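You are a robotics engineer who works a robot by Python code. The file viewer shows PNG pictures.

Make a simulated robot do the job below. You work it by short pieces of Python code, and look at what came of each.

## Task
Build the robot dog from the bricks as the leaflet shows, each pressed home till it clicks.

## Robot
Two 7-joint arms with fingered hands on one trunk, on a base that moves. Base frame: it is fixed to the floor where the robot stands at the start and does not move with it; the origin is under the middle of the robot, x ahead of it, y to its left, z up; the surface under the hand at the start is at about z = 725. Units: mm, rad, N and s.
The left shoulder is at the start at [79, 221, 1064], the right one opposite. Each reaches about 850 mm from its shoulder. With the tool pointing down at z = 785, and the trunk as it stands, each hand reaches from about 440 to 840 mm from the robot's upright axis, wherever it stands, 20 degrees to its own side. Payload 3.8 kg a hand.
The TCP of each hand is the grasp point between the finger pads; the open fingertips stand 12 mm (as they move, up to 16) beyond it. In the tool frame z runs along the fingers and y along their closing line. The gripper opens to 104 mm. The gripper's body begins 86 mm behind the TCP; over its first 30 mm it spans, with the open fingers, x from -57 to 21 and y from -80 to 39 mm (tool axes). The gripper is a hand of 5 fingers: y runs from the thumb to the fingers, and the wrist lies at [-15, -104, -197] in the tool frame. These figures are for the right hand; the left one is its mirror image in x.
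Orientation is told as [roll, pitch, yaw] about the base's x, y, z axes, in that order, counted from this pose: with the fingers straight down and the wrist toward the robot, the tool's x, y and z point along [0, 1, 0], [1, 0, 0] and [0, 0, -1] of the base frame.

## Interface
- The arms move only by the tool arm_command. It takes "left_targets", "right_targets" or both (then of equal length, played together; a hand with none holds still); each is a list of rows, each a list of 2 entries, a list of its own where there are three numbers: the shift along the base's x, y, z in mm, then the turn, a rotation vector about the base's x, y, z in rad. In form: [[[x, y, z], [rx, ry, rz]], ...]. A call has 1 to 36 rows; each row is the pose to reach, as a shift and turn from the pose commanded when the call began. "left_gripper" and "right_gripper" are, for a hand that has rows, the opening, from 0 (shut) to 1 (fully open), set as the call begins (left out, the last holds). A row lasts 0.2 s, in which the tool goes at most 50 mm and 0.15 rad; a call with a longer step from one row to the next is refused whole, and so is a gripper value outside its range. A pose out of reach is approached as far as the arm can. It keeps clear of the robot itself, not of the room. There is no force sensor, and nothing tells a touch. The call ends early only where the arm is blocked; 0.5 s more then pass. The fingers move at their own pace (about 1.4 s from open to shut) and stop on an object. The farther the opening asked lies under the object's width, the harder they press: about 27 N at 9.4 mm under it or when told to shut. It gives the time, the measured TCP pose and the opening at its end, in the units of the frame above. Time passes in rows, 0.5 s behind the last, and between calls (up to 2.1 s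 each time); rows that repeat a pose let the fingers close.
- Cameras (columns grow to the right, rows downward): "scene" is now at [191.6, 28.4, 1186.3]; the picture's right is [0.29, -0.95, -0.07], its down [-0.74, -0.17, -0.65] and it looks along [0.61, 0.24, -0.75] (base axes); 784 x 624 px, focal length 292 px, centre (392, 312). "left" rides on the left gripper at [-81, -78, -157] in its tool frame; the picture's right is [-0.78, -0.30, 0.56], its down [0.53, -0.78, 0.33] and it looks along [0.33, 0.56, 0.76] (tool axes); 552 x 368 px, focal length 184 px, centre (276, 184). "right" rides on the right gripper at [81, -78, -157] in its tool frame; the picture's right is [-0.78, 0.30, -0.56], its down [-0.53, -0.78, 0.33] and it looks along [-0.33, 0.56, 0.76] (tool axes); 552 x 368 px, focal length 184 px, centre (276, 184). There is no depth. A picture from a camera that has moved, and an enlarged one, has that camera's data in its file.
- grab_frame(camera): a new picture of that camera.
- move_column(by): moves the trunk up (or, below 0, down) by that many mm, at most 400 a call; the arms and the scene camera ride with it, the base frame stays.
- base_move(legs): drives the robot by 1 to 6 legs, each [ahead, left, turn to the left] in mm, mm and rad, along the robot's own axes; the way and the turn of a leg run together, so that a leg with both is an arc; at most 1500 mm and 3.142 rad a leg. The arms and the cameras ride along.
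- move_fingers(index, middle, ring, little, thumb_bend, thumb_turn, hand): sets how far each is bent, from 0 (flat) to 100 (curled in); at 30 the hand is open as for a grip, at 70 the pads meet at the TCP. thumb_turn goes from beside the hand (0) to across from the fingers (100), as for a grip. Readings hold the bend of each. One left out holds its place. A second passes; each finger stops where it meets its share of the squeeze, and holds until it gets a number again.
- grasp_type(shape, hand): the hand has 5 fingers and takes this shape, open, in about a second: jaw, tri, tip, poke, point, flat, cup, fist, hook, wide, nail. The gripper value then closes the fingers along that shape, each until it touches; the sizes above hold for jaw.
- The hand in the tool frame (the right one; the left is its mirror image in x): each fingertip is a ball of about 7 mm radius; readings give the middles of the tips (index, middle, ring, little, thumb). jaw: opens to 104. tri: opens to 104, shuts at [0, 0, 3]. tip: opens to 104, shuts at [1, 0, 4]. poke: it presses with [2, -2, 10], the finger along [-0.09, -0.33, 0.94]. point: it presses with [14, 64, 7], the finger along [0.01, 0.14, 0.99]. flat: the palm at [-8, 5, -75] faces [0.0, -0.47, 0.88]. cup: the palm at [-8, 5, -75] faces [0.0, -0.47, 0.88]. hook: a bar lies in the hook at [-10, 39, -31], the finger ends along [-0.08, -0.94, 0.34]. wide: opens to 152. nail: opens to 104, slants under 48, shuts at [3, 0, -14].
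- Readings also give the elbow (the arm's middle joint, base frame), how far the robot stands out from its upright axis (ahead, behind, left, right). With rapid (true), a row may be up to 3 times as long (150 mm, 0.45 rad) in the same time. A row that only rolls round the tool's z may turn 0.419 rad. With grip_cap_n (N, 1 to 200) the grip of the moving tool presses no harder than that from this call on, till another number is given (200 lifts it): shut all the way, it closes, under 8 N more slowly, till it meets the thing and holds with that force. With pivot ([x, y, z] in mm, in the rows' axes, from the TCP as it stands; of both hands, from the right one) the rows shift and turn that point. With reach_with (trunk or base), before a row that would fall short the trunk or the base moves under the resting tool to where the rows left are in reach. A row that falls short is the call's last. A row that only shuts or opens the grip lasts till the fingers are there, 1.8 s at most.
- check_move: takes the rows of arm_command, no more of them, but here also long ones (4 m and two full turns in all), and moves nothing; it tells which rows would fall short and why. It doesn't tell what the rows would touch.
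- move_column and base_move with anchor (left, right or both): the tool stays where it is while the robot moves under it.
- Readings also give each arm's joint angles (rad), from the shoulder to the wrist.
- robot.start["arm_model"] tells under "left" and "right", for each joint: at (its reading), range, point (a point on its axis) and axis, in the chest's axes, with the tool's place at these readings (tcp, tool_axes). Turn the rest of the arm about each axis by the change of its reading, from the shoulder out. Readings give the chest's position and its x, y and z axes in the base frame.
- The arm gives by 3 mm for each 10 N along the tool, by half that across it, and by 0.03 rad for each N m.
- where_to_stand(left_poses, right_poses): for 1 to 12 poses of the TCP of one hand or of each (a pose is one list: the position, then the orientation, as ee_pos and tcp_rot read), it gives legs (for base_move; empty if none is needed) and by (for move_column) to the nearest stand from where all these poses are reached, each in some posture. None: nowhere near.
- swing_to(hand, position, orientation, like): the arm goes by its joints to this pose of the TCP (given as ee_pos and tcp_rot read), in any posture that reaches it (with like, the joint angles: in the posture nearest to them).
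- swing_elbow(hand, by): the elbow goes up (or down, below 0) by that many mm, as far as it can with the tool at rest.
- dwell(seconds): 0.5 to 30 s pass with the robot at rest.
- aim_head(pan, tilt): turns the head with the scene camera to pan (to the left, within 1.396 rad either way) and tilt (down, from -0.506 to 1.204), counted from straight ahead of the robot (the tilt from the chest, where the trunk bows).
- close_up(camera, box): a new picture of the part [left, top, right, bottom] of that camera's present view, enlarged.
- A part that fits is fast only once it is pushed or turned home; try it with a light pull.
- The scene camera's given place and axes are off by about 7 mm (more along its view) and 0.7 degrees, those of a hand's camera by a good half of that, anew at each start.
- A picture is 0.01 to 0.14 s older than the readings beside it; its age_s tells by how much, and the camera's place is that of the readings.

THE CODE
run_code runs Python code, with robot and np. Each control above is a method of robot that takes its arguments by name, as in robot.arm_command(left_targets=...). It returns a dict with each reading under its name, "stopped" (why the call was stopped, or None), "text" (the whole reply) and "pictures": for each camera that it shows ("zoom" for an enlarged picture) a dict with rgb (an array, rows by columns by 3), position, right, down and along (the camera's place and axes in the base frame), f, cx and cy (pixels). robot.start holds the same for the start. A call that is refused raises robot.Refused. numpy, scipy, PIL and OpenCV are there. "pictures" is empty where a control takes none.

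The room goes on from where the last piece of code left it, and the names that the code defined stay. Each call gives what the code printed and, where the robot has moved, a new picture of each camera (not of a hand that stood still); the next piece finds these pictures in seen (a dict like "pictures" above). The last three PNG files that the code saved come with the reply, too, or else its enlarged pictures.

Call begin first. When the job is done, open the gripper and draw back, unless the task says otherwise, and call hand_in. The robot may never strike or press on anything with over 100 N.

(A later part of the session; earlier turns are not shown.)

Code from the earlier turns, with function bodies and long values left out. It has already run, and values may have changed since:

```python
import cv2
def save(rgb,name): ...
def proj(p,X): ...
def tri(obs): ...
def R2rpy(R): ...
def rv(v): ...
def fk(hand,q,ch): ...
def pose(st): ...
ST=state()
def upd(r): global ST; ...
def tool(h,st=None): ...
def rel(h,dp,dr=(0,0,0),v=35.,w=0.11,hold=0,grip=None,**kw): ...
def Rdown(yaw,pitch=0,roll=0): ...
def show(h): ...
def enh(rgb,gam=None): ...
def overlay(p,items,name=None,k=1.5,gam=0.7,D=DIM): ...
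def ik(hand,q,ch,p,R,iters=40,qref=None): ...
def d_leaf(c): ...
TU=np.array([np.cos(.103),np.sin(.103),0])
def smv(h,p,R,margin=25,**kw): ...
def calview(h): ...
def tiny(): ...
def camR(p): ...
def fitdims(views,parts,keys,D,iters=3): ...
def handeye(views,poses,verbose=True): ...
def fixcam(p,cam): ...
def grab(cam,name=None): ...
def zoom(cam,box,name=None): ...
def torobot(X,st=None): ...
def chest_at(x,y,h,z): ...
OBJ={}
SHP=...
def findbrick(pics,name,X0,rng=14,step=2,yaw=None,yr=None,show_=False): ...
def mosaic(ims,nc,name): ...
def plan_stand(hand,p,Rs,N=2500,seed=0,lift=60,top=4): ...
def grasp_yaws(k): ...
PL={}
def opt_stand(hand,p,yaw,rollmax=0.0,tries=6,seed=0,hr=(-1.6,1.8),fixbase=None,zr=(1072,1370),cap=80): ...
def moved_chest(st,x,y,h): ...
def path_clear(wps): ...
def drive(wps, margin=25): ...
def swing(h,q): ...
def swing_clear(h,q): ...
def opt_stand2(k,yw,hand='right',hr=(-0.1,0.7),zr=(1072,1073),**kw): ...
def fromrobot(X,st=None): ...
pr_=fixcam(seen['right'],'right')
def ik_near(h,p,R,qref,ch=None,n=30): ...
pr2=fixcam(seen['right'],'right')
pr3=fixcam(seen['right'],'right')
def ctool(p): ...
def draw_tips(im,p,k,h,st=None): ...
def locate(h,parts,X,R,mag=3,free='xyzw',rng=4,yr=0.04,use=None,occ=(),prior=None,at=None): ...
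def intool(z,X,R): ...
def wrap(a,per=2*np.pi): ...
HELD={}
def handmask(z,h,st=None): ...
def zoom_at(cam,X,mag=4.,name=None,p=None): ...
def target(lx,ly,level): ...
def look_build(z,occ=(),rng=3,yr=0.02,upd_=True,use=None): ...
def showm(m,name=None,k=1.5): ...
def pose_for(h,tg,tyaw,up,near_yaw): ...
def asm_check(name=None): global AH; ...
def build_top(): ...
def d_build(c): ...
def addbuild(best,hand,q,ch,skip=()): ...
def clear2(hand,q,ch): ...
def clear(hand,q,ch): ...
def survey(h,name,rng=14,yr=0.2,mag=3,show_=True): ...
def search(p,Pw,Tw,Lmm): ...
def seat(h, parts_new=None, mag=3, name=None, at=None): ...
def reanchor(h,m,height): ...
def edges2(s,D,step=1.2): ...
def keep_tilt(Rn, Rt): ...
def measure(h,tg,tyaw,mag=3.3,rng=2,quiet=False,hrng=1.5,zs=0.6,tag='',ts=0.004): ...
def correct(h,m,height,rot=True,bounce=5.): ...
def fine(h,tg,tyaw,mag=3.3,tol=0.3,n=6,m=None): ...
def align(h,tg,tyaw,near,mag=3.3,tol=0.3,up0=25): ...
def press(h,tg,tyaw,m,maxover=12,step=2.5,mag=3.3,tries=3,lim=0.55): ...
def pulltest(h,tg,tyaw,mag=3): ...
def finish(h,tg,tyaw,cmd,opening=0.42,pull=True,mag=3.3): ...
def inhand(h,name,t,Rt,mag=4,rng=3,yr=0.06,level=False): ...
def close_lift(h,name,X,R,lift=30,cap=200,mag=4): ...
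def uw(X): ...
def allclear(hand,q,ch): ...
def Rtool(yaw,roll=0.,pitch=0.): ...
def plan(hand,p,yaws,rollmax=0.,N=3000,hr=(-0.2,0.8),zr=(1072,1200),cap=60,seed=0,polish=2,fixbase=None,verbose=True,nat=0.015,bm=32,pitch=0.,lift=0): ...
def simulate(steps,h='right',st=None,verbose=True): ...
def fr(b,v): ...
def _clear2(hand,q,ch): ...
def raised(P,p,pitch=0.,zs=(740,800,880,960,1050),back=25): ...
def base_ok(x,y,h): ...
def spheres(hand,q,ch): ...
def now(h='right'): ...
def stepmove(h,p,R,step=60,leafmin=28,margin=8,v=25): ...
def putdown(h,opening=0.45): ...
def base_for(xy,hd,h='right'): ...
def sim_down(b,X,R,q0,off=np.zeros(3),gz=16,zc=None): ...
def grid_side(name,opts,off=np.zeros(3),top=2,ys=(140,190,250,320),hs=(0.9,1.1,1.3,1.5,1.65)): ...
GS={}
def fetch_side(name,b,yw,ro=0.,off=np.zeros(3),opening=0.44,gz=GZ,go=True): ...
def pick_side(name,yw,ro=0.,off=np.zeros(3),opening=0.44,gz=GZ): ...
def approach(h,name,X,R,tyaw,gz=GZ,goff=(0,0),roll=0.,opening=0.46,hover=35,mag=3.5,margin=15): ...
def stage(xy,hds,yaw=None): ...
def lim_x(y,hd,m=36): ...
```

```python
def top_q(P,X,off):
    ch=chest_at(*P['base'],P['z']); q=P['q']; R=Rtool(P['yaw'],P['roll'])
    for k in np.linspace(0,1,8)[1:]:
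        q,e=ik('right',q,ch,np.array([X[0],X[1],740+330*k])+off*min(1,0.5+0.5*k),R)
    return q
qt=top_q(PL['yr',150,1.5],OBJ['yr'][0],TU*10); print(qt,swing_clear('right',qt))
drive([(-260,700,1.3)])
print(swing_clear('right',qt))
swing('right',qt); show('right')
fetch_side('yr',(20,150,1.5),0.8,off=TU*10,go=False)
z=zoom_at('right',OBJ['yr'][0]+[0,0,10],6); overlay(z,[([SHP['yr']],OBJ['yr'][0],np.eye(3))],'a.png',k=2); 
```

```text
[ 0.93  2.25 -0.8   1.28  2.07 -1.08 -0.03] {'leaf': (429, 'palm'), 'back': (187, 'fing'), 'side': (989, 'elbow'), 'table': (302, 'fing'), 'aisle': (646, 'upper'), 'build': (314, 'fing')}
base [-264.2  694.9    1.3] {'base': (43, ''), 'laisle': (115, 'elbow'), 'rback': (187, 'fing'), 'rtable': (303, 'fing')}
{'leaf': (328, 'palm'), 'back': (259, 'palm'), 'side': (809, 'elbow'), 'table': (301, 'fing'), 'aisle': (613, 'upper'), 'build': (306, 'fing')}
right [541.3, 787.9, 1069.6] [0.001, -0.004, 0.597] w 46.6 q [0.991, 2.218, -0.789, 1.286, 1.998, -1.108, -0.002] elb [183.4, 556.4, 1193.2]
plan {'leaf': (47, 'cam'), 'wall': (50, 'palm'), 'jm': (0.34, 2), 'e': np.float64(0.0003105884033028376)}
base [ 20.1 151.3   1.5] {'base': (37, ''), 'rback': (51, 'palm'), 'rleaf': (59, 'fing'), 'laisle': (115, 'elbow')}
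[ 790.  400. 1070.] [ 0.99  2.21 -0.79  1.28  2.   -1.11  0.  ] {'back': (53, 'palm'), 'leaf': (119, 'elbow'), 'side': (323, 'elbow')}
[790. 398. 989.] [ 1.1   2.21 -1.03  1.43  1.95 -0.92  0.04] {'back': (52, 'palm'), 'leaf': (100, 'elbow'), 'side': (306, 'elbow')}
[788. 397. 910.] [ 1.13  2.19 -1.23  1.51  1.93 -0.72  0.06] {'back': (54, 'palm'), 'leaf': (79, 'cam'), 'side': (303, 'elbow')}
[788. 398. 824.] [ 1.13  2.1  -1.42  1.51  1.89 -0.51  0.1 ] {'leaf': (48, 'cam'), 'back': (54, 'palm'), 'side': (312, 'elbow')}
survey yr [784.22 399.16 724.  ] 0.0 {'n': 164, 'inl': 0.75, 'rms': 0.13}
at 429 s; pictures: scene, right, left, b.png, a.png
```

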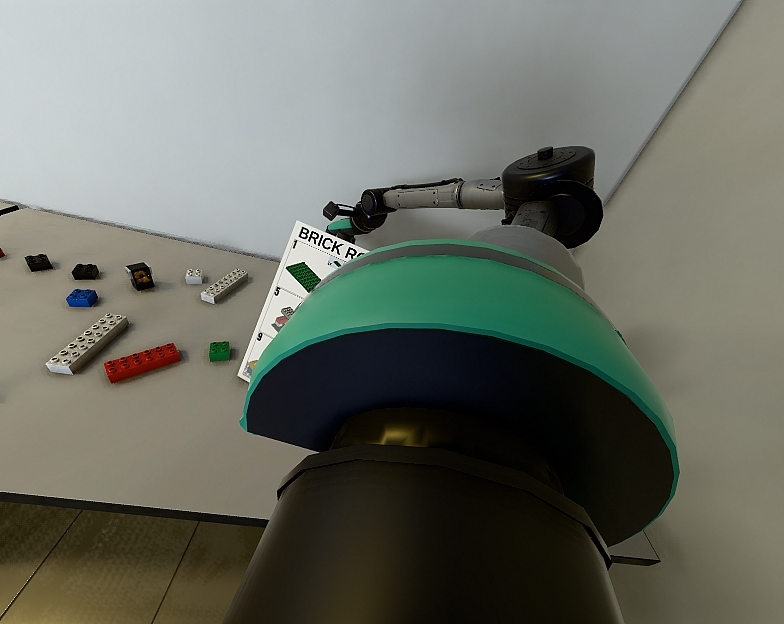

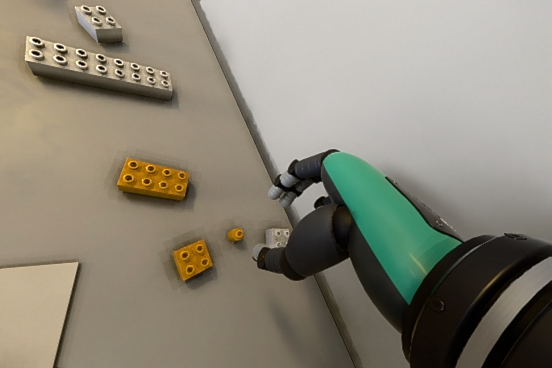

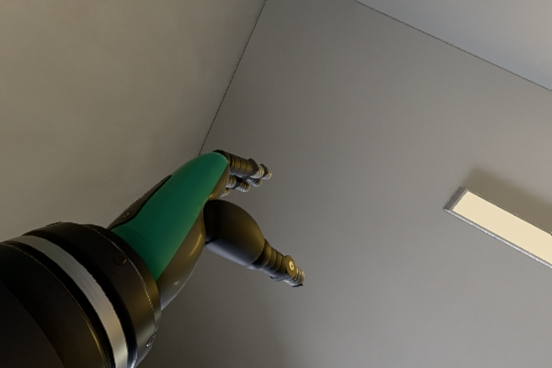

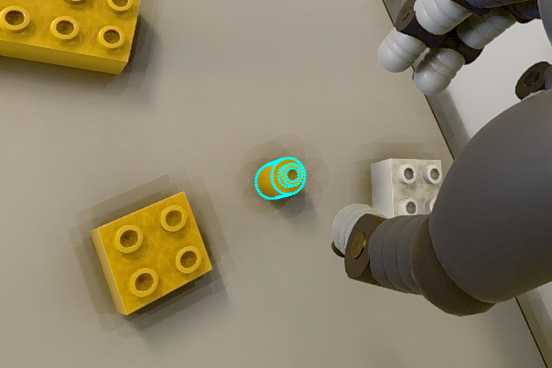

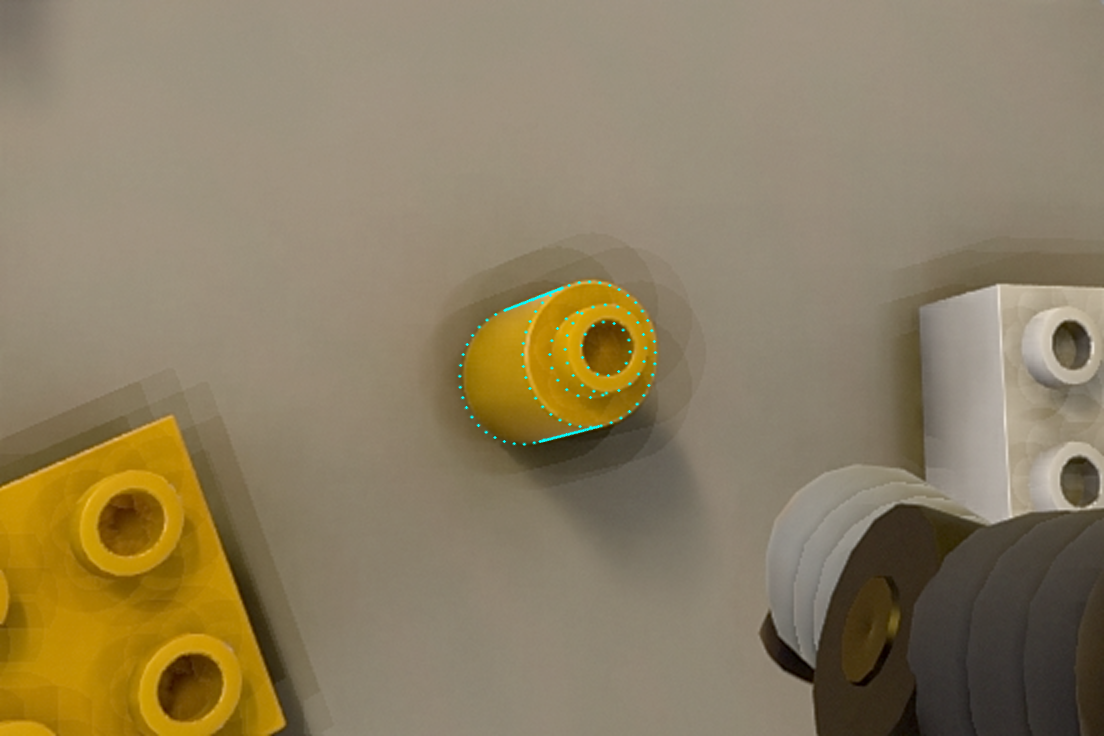

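```python
X,y=OBJ['yr']; X,Rb=approach('right','yr',X,np.eye(3),0.8,opening=0.28,margin=6,gz=15.5,mag=5); print(now(),ST['right_fingertips'])
close_lift('right','yr',X,Rb,lift=10,cap=10,mag=6); print(ST['right_fingertips'])
z=zoom_at('right',tool('right')[0]+[0,0,-3],6,'b.png')
```

```text
approach [782.81 398.25 724.15] 0.0 {'n': 164, 'inl': 0.86, 'rms': 0.12} [ 1.16 -0.77 -2.24] [ 0. -0.  0.]
{'leaf': (50, 'elbow'), 'back': (59, 'palm'), 'side': (330, 'elbow')} [[7.6, 22.3, 4.0], [-9.6, 22.5, 3.7], [-25.4, -7.2, -55.2], [-36.3, -8.9, -62.2], [-0.9, -22.0, 3.1]]
 in hand [ 0.46 -0.42 16.21] tilt/yaw world [ 0. -0. -0.] {'n': 140, 'inl': 0.72, 'rms': 0.11} w 6.7
 in hand [ 0.58 -0.36 16.21] tilt/yaw world [-0.  0. -1.] {'n': 141, 'inl': 0.65, 'rms': 0.11} w 7.0
[[9.7, 8.4, 4.4], [-8.3, 9.2, 4.6], [-25.7, -4.4, -66.3], [-37.6, -4.8, -69.7], [0.0, -13.7, 2.2]]
at 436 s; pictures: scene, right, a.png, b.png
```

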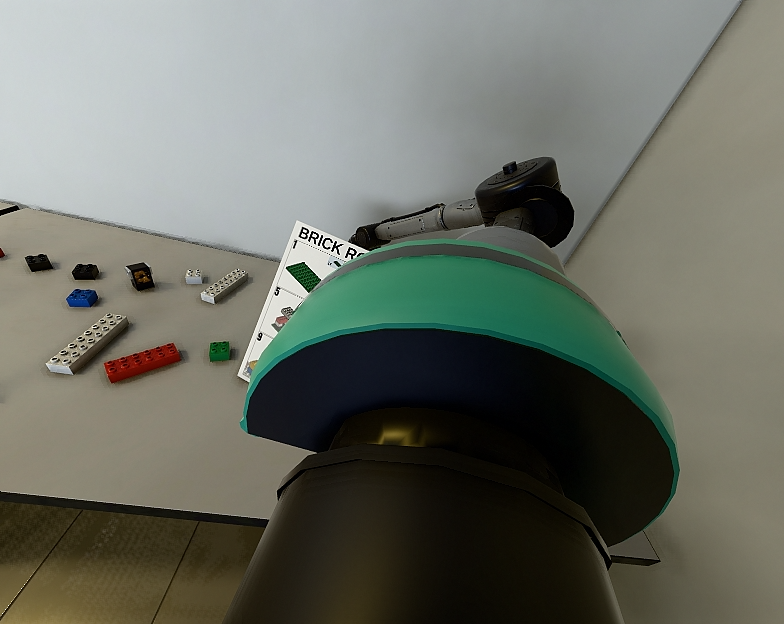

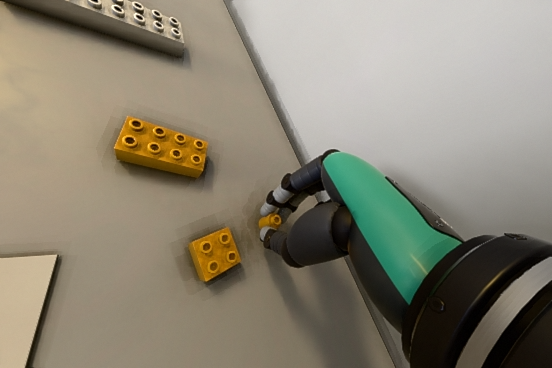

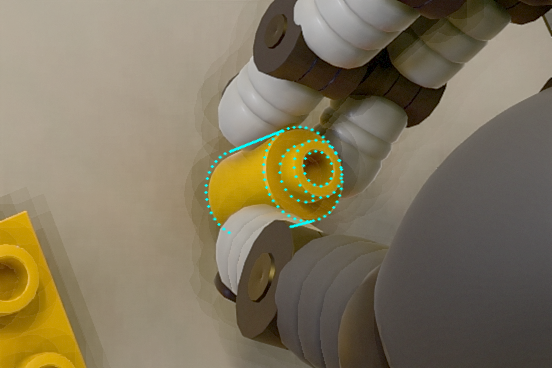

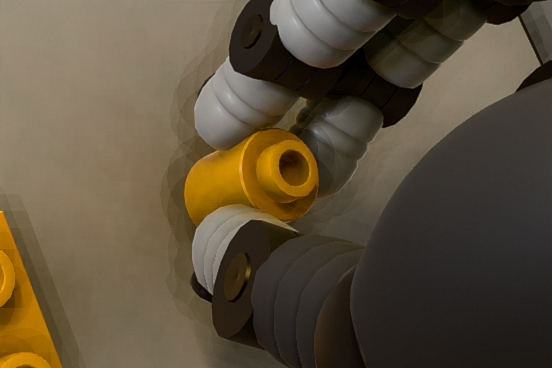

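```python
R=tool('right')[1]; X=OBJ['yr'][0]
stepmove('right',X+TU*5+[0,0,100],R,step=120,margin=6); stepmove('right',[X[0]+8,X[1],1070],R,step=130)
stage((310,885),[2.0,2.1,2.2,2.3])
qt=top_q(PL['w22b',190,1.5],OBJ['w22b'][0],TU*-30); print(qt)
print(sim_down((17,190,1.5),OBJ['w22b'][0],Rtool(-0.348),ST['right_joint angles'],TU*-30))
print(sim_down((20,150,1.5),OBJ['w22b'][0],Rtool(-0.348,0.2),ST['right_joint angles'],TU*-30))
print(sim_down((17,190,1.5),OBJ['w22b'][0],Rtool(-0.348,0,-0.1),ST['right_joint angles'],TU*-30))
print(sim_down((17,190,1.5),OBJ['w22b'][0],Rtool(-0.348,0,0.1),ST['right_joint angles'],TU*-30))
```

```text
[788. 401. 825.] [ 1.13  2.1  -1.42  1.51  1.89 -0.51  0.11] {'leaf': (48, 'cam'), 'back': (54, 'palm'), 'side': (312, 'elbow')}
[788. 399. 954.] [ 1.13  2.2  -1.12  1.47  1.93 -0.84  0.06] {'back': (52, 'palm'), 'leaf': (92, 'elbow'), 'side': (303, 'elbow')}
[ 793.  398. 1069.] [ 1.01  2.19 -0.77  1.26  1.96 -1.14 -0.01] {'back': (49, 'palm'), 'leaf': (112, 'elbow'), 'side': (326, 'elbow')}
base [-251.7  293.7    2. ] {'base': (37, ''), 'rback': (49, 'palm'), 'rleaf': (68, 'fing'), 'laisle': (217, 'wrist')}
survey yr [308.16 884.69 724.  ] 0.497 {'n': 164, 'inl': 0.7, 'rms': 0.13}
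{'build': (55, 'fing'), 'leaf': (330, 'elbow'), 'back': (484, 'palm')}
right [309.4, 884.9, 1067.6] [0.0, 0.001, 1.296] w 46.6 q [1.018, 2.175, -0.766, 1.262, 1.943, -1.141, 0.007] elb [186.7, 479.3, 1185.9]
[ 0.63  2.39 -0.82  1.31  1.76 -1.27  1.19]
({'leaf': (59, 'elbow'), 'wall': (10, 'fing'), 'jm': (0.15, 2), 'e': np.float64(0.0003107477640387412)}, array([ 0.45,  1.9 , -1.14,  1.3 ,  1.39, -0.75,  1.72]))
({'leaf': (64, 'elbow'), 'wall': (14, 'fing'), 'jm': (0.14, 2), 'e': np.float64(0.00030043236663505104)}, array([ 0.46,  1.91, -1.15,  1.38,  1.26, -0.61,  1.98]))
({'leaf': (53, 'elbow'), 'wall': (14, 'fing'), 'jm': (0.1, 2), 'e': np.float64(0.00036258935314256214)}, array([ 0.38,  1.91, -1.1 ,  1.38,  1.21, -0.77,  1.92]))
({'leaf': (56, 'elbow'), 'wall': (5, 'fing'), 'jm': (0.21, 2), 'e': np.float64(0.00030368542557472546)}, array([ 0.54,  1.87, -1.18,  1.21,  1.57, -0.77,  1.5 ]))
at 455 s; pictures: scene, right, left, b.png
```

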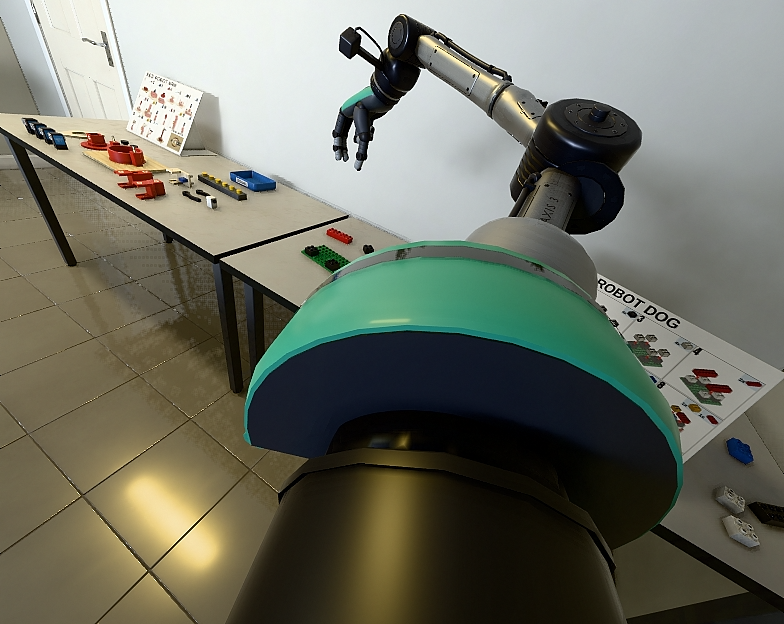

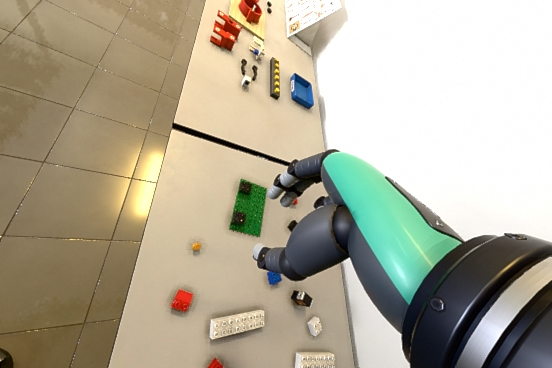

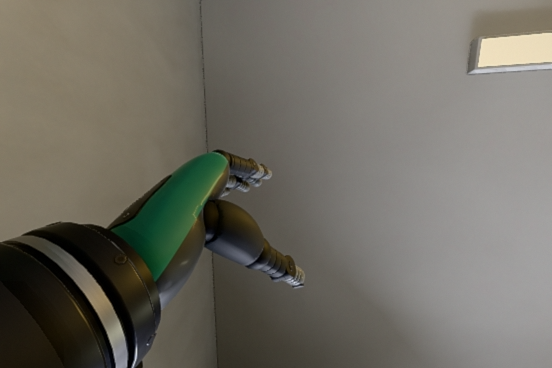

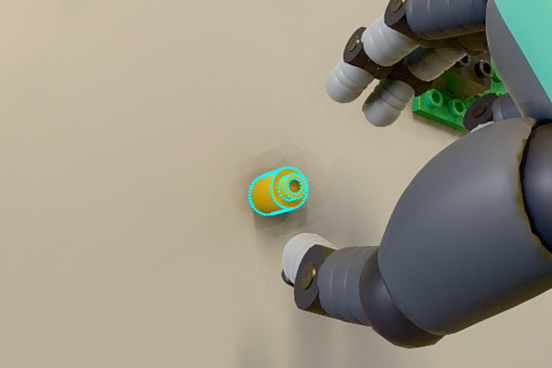

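```python
rel('right',[0,0,0],grip=0.41,grip_cap_n=200)
tp,tR=tool('right'); z=zoom_at('scene',tp+[0,0,50],6)
im=enh(z['rgb'],0.6)
o=proj(z,tp+tR@ST['right_fingertips'][0])[0]
for y in (30,40,50,60,70):
    pts=proj(z,[tp+tR@[10,y,zz] for zz in (10,-110)]).astype(int); cv2.line(im,tuple(pts[0]),tuple(pts[1]),(255,255,0),1); cv2.putText(im,str(y),tuple(pts[0]),0,0.4,(255,0,0))
for t in ST['right_fingertips']: cv2.circle(im,tuple(proj(z,tp+tR@t)[0].astype(int)),4,(255,0,255),-1)
save(im,'a.png'); print(ST['right_fingertips'],tR.T@(z['position']-tp))
```

```text
[[9.6, 28.0, 4.5], [-10.2, 28.7, 4.3], [-24.8, -7.2, -56.1], [-37.1, -8.9, -61.4], [0.0, -28.3, 3.5]] [ 384.73 -567.32 -137.53]
at 456 s; pictures: scene, right, a.png
```

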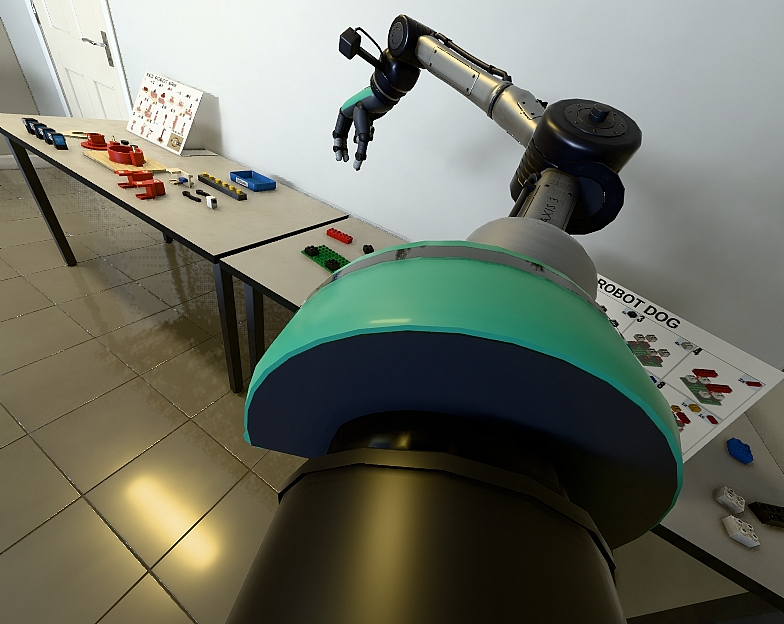

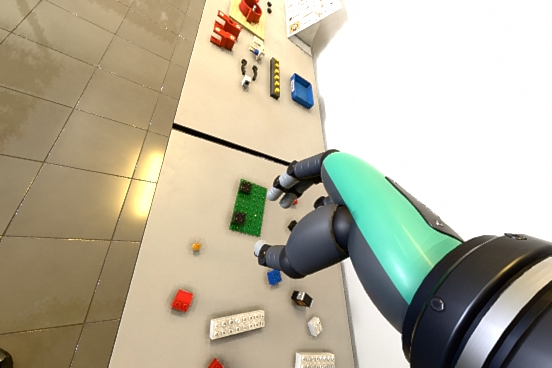

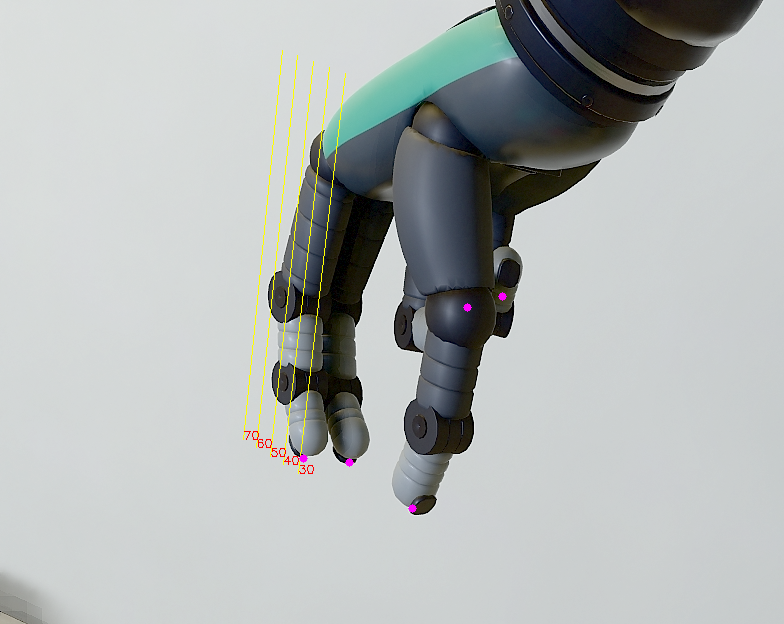

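```python
drive([(-251,293,1.5)])
fetch_side('w22b',(17,185,1.5),-0.348,0.1,off=TU*-30,opening=0.41)
stage((670,1000),[1.2,1.3,1.4,1.5,1.6])
```

```text
base [-247.5  294.8    1.5] {'rleaf': (134, 'palm'), 'laisle': (218, 'wrist'), 'base': (243, ''), 'rback': (301, 'palm')}
plan {'leaf': (58, 'elbow'), 'wall': (12, 'fing'), 'jm': (0.14, 2), 'e': np.float64(0.00028353570840762153)}
base [ 19.5 179.3   1.5] {'base': (37, ''), 'rback': (50, 'palm'), 'rleaf': (60, 'fing'), 'laisle': (217, 'wrist')}
[ 800.  418. 1068.] [ 0.97  2.28 -0.82  1.36  1.87 -1.07  0.36] {'back': (42, 'palm'), 'leaf': (132, 'elbow'), 'side': (348, 'elbow')}
[ 804.  399. 1071.] [ 0.87  2.36 -0.85  1.4   1.83 -1.06  0.7 ] {'back': (42, 'palm'), 'leaf': (159, 'elbow'), 'side': (352, 'elbow')}
[ 812.  379. 1070.] [ 0.87  2.35 -0.83  1.41  1.67 -1.19  1.03] {'back': (40, 'fing'), 'leaf': (156, 'elbow'), 'side': (352, 'elbow')}
[ 813.  367. 1070.] [ 0.79  2.37 -0.82  1.4   1.65 -1.27  1.28] {'back': (45, 'fing'), 'leaf': (169, 'elbow'), 'side': (363, 'elbow')}
[818. 366. 991.] [ 0.84  2.31 -0.99  1.51  1.56 -1.14  1.42] {'back': (39, 'fing'), 'leaf': (150, 'elbow'), 'side': (356, 'elbow')}
[823. 365. 910.] [ 0.84  2.23 -1.13  1.55  1.46 -0.99  1.55] {'back': (33, 'fing'), 'leaf': (103, 'wrist'), 'side': (360, 'elbow')}
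[831. 368. 824.] [ 0.82  2.1  -1.27  1.51  1.35 -0.84  1.69] {'back': (26, 'fing'), 'leaf': (76, 'wrist'), 'side': (374, 'elbow')}
survey w22b [845.33 368.33 724.  ] -0.349 {'n': 367, 'inl': 0.7, 'rms': 0.13}
 approach [846.41 369.36 724.34] -0.345 {'n': 365, 'inl': 0.78, 'rms': 0.11} [ 0.11 -0.25 -1.33] [-0. -0. -0.]
{'back': (11, 'fing'), 'leaf': (57, 'elbow'), 'side': (399, 'elbow')}
 in hand [-0.92 -0.81 15.95] tilt/yaw world [  -0.    0. -313.] {'n': 326, 'inl': 0.79, 'rms': 0.12} w 22.4
 in hand [-0.92 -0.85 15.89] tilt/yaw world [   1.    1. -311.] {'n': 326, 'inl': 0.8, 'rms': 0.12} w 22.3
[831. 368. 826.] [ 0.81  2.1  -1.25  1.51  1.34 -0.86  1.7 ] {'back': (26, 'fing'), 'leaf': (76, 'wrist'), 'side': (376, 'elbow')}
[825. 366. 944.] [ 0.85  2.26 -1.07  1.52  1.5  -1.06  1.48] {'back': (33, 'fing'), 'leaf': (128, 'wrist'), 'side': (358, 'elbow')}
[ 816.  367. 1069.] [ 0.8   2.34 -0.81  1.38  1.63 -1.29  1.27] {'back': (41, 'fing'), 'leaf': (164, 'elbow'), 'side': (365, 'elbow')}
base [-125.9  810.7    1.5] {'base': (35, ''), 'rback': (41, 'fing'), 'laisle': (131, 'elbow'), 'rleaf': (164, 'elbow')}
survey w22b [ 670.03 1000.17  724.  ] -0.326 {'n': 352, 'inl': 0.69, 'rms': 0.12}
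{'back': (119, 'fing'), 'build': (146, 'fing'), 'leaf': (389, 'elbow')}
right [671.3, 1000.1, 1069.9] [0.095, -0.004, -0.348] w 46.2 q [0.799, 2.325, -0.803, 1.356, 1.62, -1.299, 1.262] elb [321.3, 782.4, 1231.7]
at 495 s; pictures: scene, right, left, a.png, b.png
```

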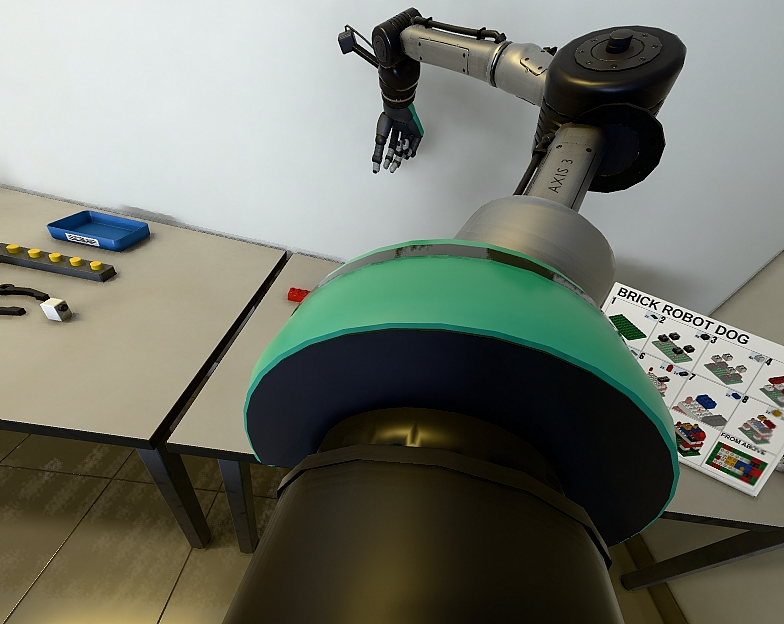

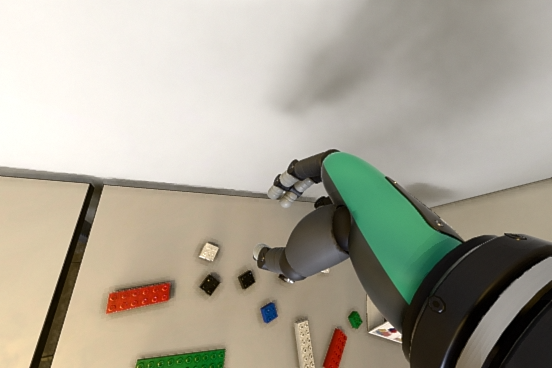

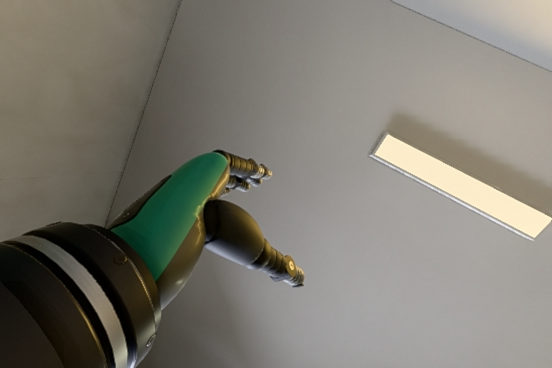

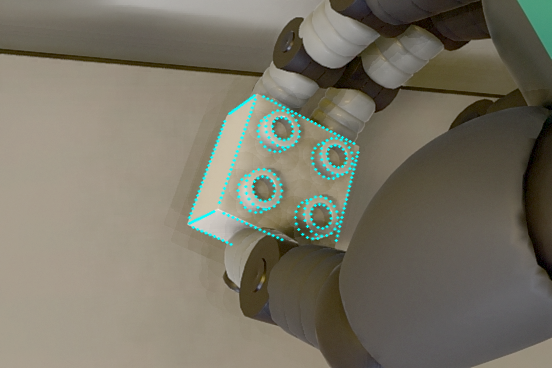

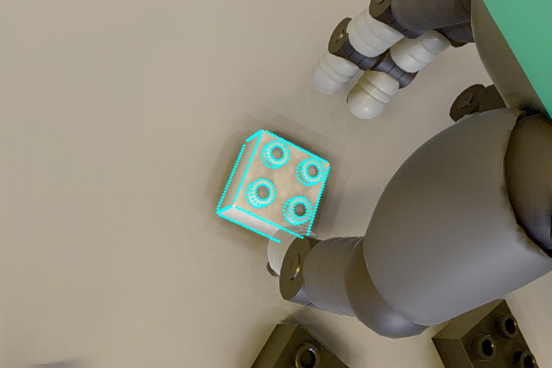

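```python
GS['y22']=grid_side('y22',[(-1.49,0,0),(-1.49,-0.15,0),(-1.49,0.15,0),(1.65,0,0)],off=TU*25,ys=(150,560,620,680),hs=(1.1,1.3,1.5),top=6)
```

```text
y22 83 (-57, 680, 1.3) (-1.49, 0, 0) {'leaf': (33, 'fore'), 'wall': (42, 'cam'), 'jm': (0.3, 4)} [ 1.38  2.01 -2.1   0.94  1.61 -1.05  1.83]
y22 74 (-71, 680, 1.1) (-1.49, 0, 0) {'leaf': (24, 'fore'), 'wall': (42, 'cam'), 'jm': (0.32, 4)} [ 0.78  1.79 -1.49  0.95  1.64 -1.09  1.9 ]
y22 70 (-51, 620, 1.3) (-1.49, 0, 0) {'leaf': (20, 'fore'), 'wall': (42, 'cam'), 'jm': (0.31, 2)} [ 1.12  2.   -1.89  1.13  1.63 -1.07  2.01]
y22 68 (-57, 680, 1.3) (-1.49, 0.15, 0) {'leaf': (22, 'fore'), 'wall': (68, 'cam'), 'jm': (0.23, 2)} [ 1.34  2.12 -2.06  1.14  1.47 -0.92  2.06]
y22 66 (-21, 560, 1.5) (-1.49, -0.15, 0) {'leaf': (20, 'fore'), 'wall': (18, 'cam'), 'jm': (0.22, 2)} [ 1.37  2.15 -2.09  1.11  1.63 -1.24  1.91]
y22 64 (-45, 560, 1.3) (-1.49, -0.15, 0) {'leaf': (18, 'fore'), 'wall': (18, 'cam'), 'jm': (0.22, 6)} [ 0.9   1.88 -1.66  1.07  1.75 -1.25  1.94]
at 495 s; pictures: none, as the robot has not moved
```

```python
QN=np.array([0.6,1.9,-1.9,1.0,2.2,-0.85,1.7])
Py=plan('right',OBJ['y22'][0]+[0,0,16],[-1.493],rollmax=0.0,fixbase=(lim_x(690,1.3),690,1.3,1072),N=60,polish=2,nat=0.005,hr=(1.3,1.3),zr=(1072,1072))
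ch=chest_at(*Py['base'],1072); q=Py['q']
for pt in [OBJ['y22'][0]+[0,0,16],OBJ['y22'][0]+[0,20,90],OBJ['y22'][0]+[-5,50,160],OBJ['y22'][0]+[-10,80,230]]:
    q,e=ik('right',q,ch,pt,Rtool(-1.493)); c=_clear2('right',q,ch); print(pt,q,c['leaf'],c['back'])
qy=q; print(swing_clear('right',qy)); print(fk('right',qy,moved_chest(ST,-260,850,1.3))[0])
```

```text
right yaw -1.49 roll -0.00 [ -58.   690.     1.3 1072. ] [ 0.65  1.87 -1.98  0.93  2.27 -0.8   1.7 ] 60
[724.87 390.35 740.  ] [ 0.65  1.87 -1.98  0.93  2.27 -0.8   1.7 ] (60, 'fore') (67, 'cam')
[724.87 410.35 814.  ] [ 0.59  2.08 -1.77  1.08  2.14 -0.92  1.72] (78, 'hand') (65, 'cam')
[719.87 440.35 884.  ] [ 0.52  2.25 -1.61  1.2   2.11 -1.04  1.73] (69, 'hand') (67, 'cam')
[714.87 470.35 954.  ] [ 0.47  2.38 -1.48  1.24  2.12 -1.17  1.69] (63, 'palm') (69, 'cam')
{'leaf': (263, 'palm'), 'back': (99, 'cam'), 'side': (950, 'palm'), 'table': (185, 'fing'), 'aisle': (738, 'upper'), 'build': (274, 'fing')}
[511.89 635.76 955.82]
at 495 s; pictures: none, as the robot has not moved
```

```python
drive([(-260,850,1.3)])
print(swing_clear('right',qy)); swing('right',qy); show('right'); print(np.array(ST['right_joint angles'])-qy)
route=[(-75,850,1.3),(-60,692,1.3)]; print(path_clear(route))
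drive(route)
X=OBJ['y22'][0]; R=Rtool(-1.493)
stepmove('right',X+[-5,50,160],R); stepmove('right',X+[0,15,85],R)
survey('right','y22',rng=6);
```

```text
base [-263.3  847.7    1.3] {'base': (36, ''), 'laisle': (107, 'upper'), 'rback': (120, 'fing'), 'rtable': (284, 'upper')}
{'leaf': (146, 'fing'), 'back': (246, 'cam'), 'side': (848, 'fing'), 'table': (185, 'fing'), 'aisle': (610, 'upper'), 'build': (260, 'fing')}
right [508.8, 635.2, 956.4] [0.005, 0.0, -1.491] w 46.2 q [0.527, 2.382, -1.468, 1.241, 2.063, -1.197, 1.716] elb [169.3, 760.4, 1249.8]
[ 0.05 -0.    0.01  0.   -0.06 -0.03  0.02]
{'base': (-27, ''), 'rleaf': (62, 'palm'), 'rback': (69, 'cam'), 'laisle': (116, 'upper')}
Traceback (most recent call last):
  File "code83", line 5, in <module>
    drive(route)
    ~~~~~^^^^^^^
  File "code28", line 31, in drive
    if min(v[0] for v in w.values())<margin: raise Exception(f'drive clearance {w}')
                                             ^^^^^^^^^^^^^^^^^^^^^^^^^^^^^^^^^^^^^^^
Exception: drive clearance {'base': (-28, ''), 'rleaf': (62, 'palm'), 'rback': (69, 'cam'), 'laisle': (116, 'upper')}
at 499 s; pictures: scene, right, left
```

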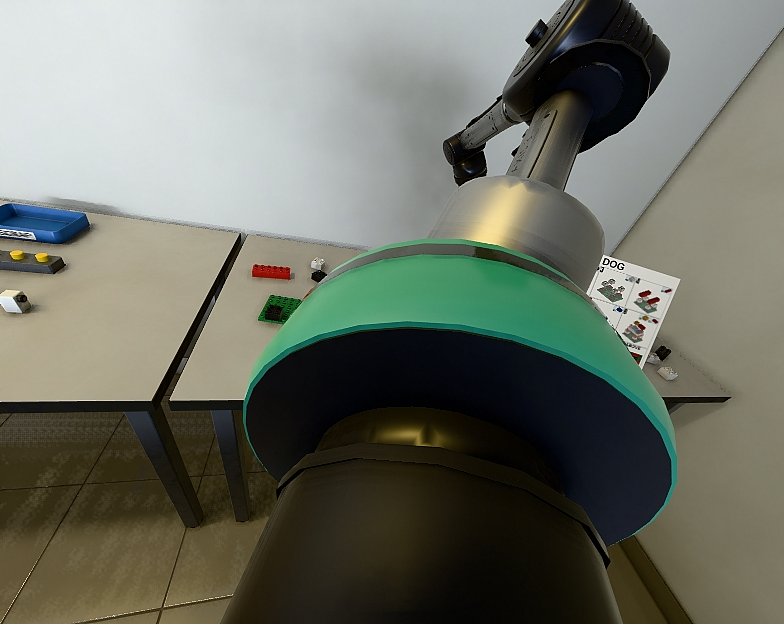

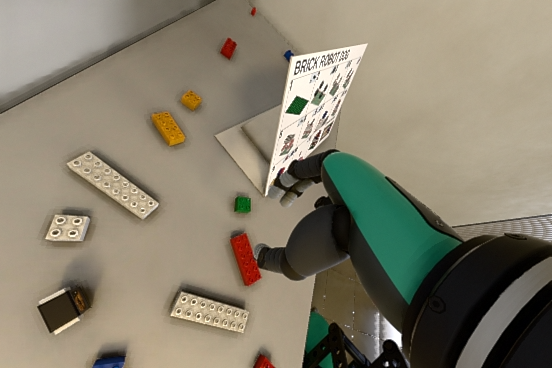

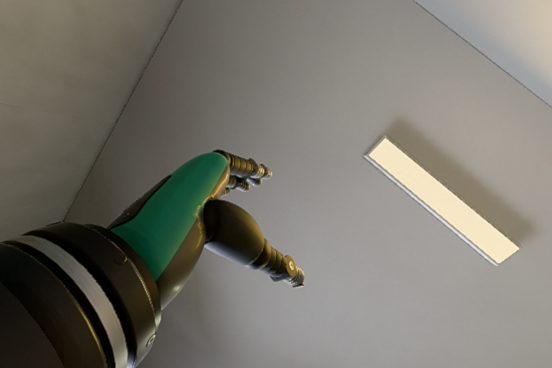

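```python
pr5=fixcam(seen['right'],'right'); print(tri([(pr5,291,56),(pr_,390,9),(pr2,431,49)]),tri([(pr5,367,43),(pr_,503,179),(pr3,269,13)]))
route=[(-135,790,1.3),(-62,694,1.3)]; print(path_clear(route))
drive(route)
X=OBJ['y22'][0]; R=Rtool(-1.493)
stepmove('right',X+[-5,50,160],R); stepmove('right',X+[0,15,85],R)
survey('right','y22',rng=6);
```

```text
(array([598.79, 434.48, 985.86]), array([0.8, 0.7, 1.2])) (array([475.54,  35.01, 987.33]), array([1.3, 2.2, 2.1]))
{'base': (40, ''), 'rleaf': (51, 'palm'), 'rback': (72, 'cam'), 'laisle': (116, 'upper')}
base [-57.9 692.8   1.3] {'base': (40, ''), 'rleaf': (51, 'palm'), 'rback': (72, 'cam'), 'laisle': (116, 'upper')}
[717. 450. 902.] [ 0.58  2.29 -1.58  1.22  2.04 -1.1   1.74] {'leaf': (67, 'palm'), 'back': (69, 'cam'), 'build': (397, 'upper')}
[720. 438. 882.] [ 0.61  2.24 -1.62  1.18  2.04 -1.07  1.74] {'back': (67, 'cam'), 'leaf': (68, 'hand'), 'build': (397, 'upper')}
[722. 415. 830.] [ 0.68  2.12 -1.76  1.1   2.04 -0.98  1.75] {'back': (66, 'cam'), 'leaf': (74, 'hand'), 'build': (397, 'upper')}
[726. 406. 808.] [ 0.71  2.06 -1.82  1.03  2.05 -0.95  1.73] {'back': (64, 'cam'), 'leaf': (77, 'fore'), 'build': (397, 'upper')}
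survey y22 [726.81 390.4  724.  ] 0.073 {'n': 366, 'inl': 0.67, 'rms': 0.12}
at 506 s; pictures: scene, right, left, b.png
```

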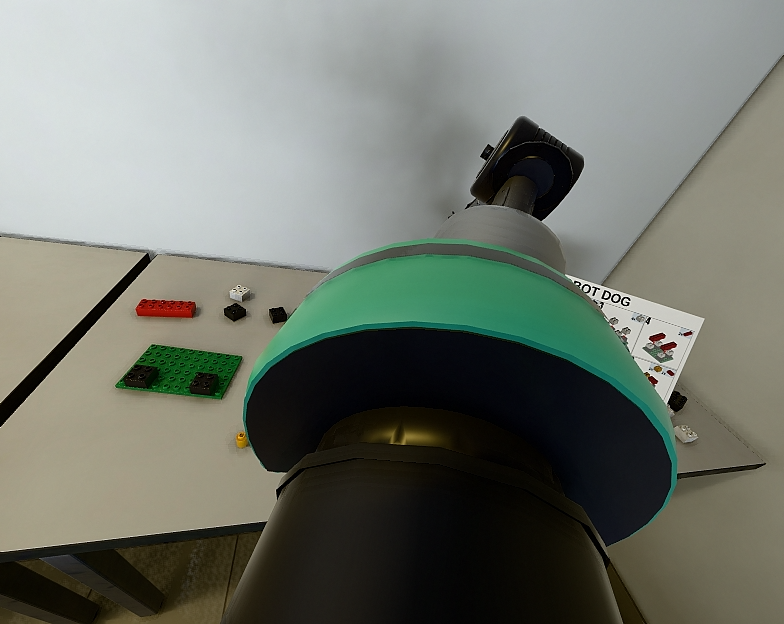

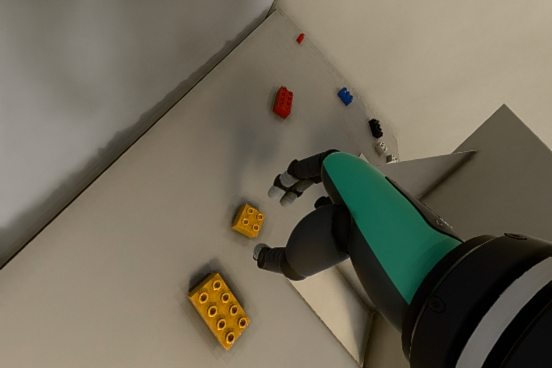

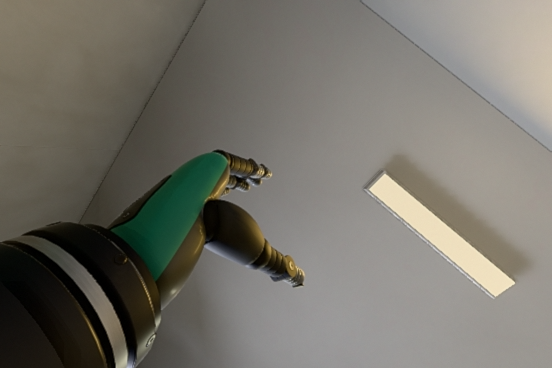

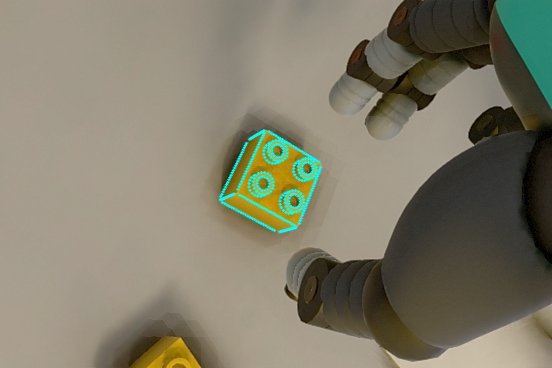

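```python
X,y=OBJ['y22']; X,Rb=approach('right','y22',X,rv([0,0,y]),-1.493,opening=0.44); print(now())
close_lift('right','y22',X,Rb); R=tool('right')[1]
stepmove('right',X+[0,20,90],R,step=100); stepmove('right',X+[-10,70,150],R,step=100)
w=base_for((570,590),1.3); print(w,path_clear([(-140,800,1.3),w]))
drive([(-140,800,1.3),w])
stepmove('right',[570,590,724+17+25],R,step=70); putdown('right'); print(now())
stepmove('right',[540,640,900],R,step=150)
```

```text
approach [724.84 389.57 723.83] 0.074 {'n': 366, 'inl': 0.71, 'rms': 0.11} [ 0.29  0.85 -1.1 ] [0. 0. 0.]
{'leaf': (56, 'fore'), 'back': (66, 'cam'), 'build': (396, 'upper')}
 in hand [-0.32 -1.82 15.83] tilt/yaw world [ -0.   1. 118.] {'n': 322, 'inl': 0.72, 'rms': 0.13} w 20.9
 in hand [-0.34 -1.79 15.82] tilt/yaw world [ -1.   1. 118.] {'n': 321, 'inl': 0.7, 'rms': 0.12} w 20.9
[725. 410. 814.] [ 0.71  2.08 -1.8   1.05  2.04 -0.96  1.74] {'back': (64, 'cam'), 'leaf': (78, 'hand'), 'build': (397, 'upper')}
mv err [ 2.24 -2.03  0.53] [ 0.   -0.01 -0.  ] []
[713. 462. 873.] [ 0.57  2.25 -1.57  1.25  2.02 -1.07  1.81] {'back': (70, 'cam'), 'leaf': (73, 'hand'), 'build': (397, 'upper')}
(np.float64(-200.5681146386156), np.float64(822.2706841215429), 1.3) {'base': (36, ''), 'rleaf': (58, 'palm'), 'rback': (70, 'cam'), 'rtable': (105, 'fing')}
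base [-201.6  819.5    1.3] {'base': (36, ''), 'rleaf': (58, 'palm'), 'rback': (70, 'cam'), 'rtable': (105, 'fing')}
mv err [ 2.27  1.53 -1.27] [-0.  0.  0.] []
[569. 588. 803.] [ 0.58  2.12 -1.65  1.25  1.98 -0.96  1.92] {'leaf': (69, 'palm'), 'back': (202, 'cam'), 'build': (290, 'wrist')}
[571. 590. 765.] [ 0.58  2.03 -1.68  1.21  1.98 -0.92  1.96] {'leaf': (73, 'palm'), 'back': (200, 'cam'), 'build': (263, 'wrist')}
survey y22 [570.1  594.07 724.  ] 0.122 {'n': 367, 'inl': 0.65, 'rms': 0.12}
{'leaf': (73, 'palm'), 'back': (199, 'cam'), 'build': (272, 'wrist')}
[540. 640. 901.] [ 0.52  2.41 -1.44  1.5   1.97 -1.13  1.96] {'leaf': (133, 'fing'), 'back': (225, 'cam'), 'build': (293, 'fing')}
at 529 s; pictures: scene, right, left, a.png, b.png
```

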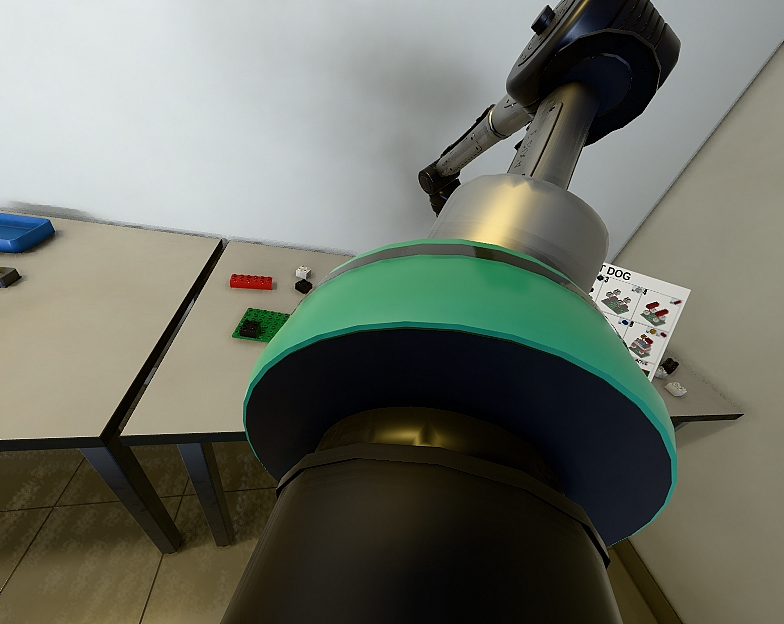

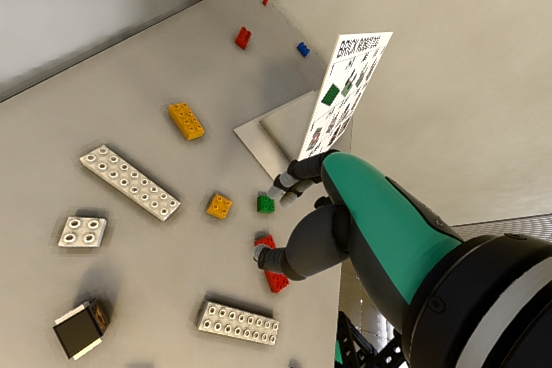

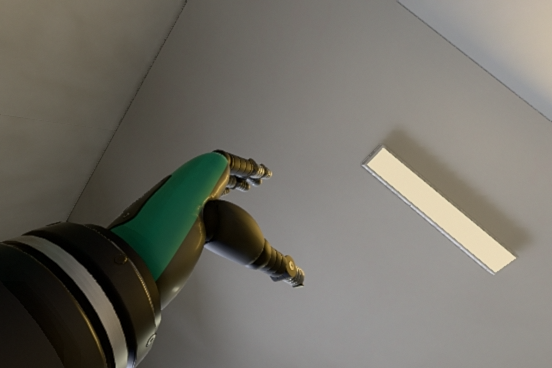

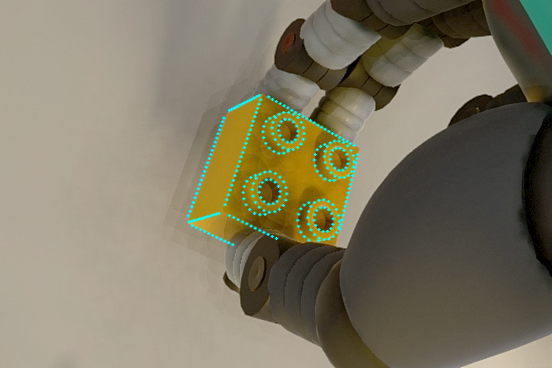

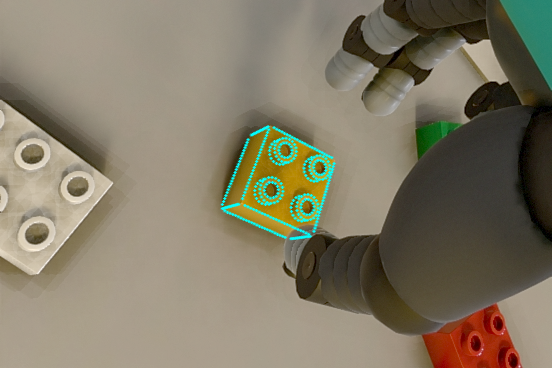

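```python
QN=np.array([1.0,0.8,-0.8,1.5,0.9,-1.0,0.3])
drive([(-290,760,1.0)])
def natural(z=920):
    pt=fromrobot([540,-250,z]); Rt=Rdown(pose(ST)[2]+0.1)
    q,e=ik_near('right',pt,Rt,[0.9,0.7,-0.5,2.0,0.7,-1.5,0.4]); w=swing_clear('right',q); print(q,w)
    if min(v[0] for v in w.values())<60: raise Exception('swing clearance')
    swing('right',q); show('right')
natural()
drive([(-290,800,0.103),(-290,1100,0.103),(-130,1100,0.103)])
upd(robot.aim_head(pan=-0.2,tilt=0.55))
```

```text
base [-290.8  756.2    1. ] {'base': (87, ''), 'rleaf': (90, 'fing'), 'laisle': (102, 'upper'), 'rtable': (133, 'fing')}
[ 0.9   0.84 -0.29  2.08  0.86 -1.69  0.49] {'leaf': (76, 'fing'), 'back': (380, 'cam'), 'side': (596, 'fing'), 'table': (-41, 'palm'), 'aisle': (582, 'upper'), 'build': (34, 'palm')}
Traceback (most recent call last):
  File "code86", line 9, in <module>
    natural()
    ~~~~~~~^^
  File "code86", line 7, in natural
    if min(v[0] for v in w.values())<60: raise Exception('swing clearance')
                                         ^^^^^^^^^^^^^^^^^^^^^^^^^^^^^^^^^^
Exception: swing clearance
at 531 s; pictures: scene, right, left
```

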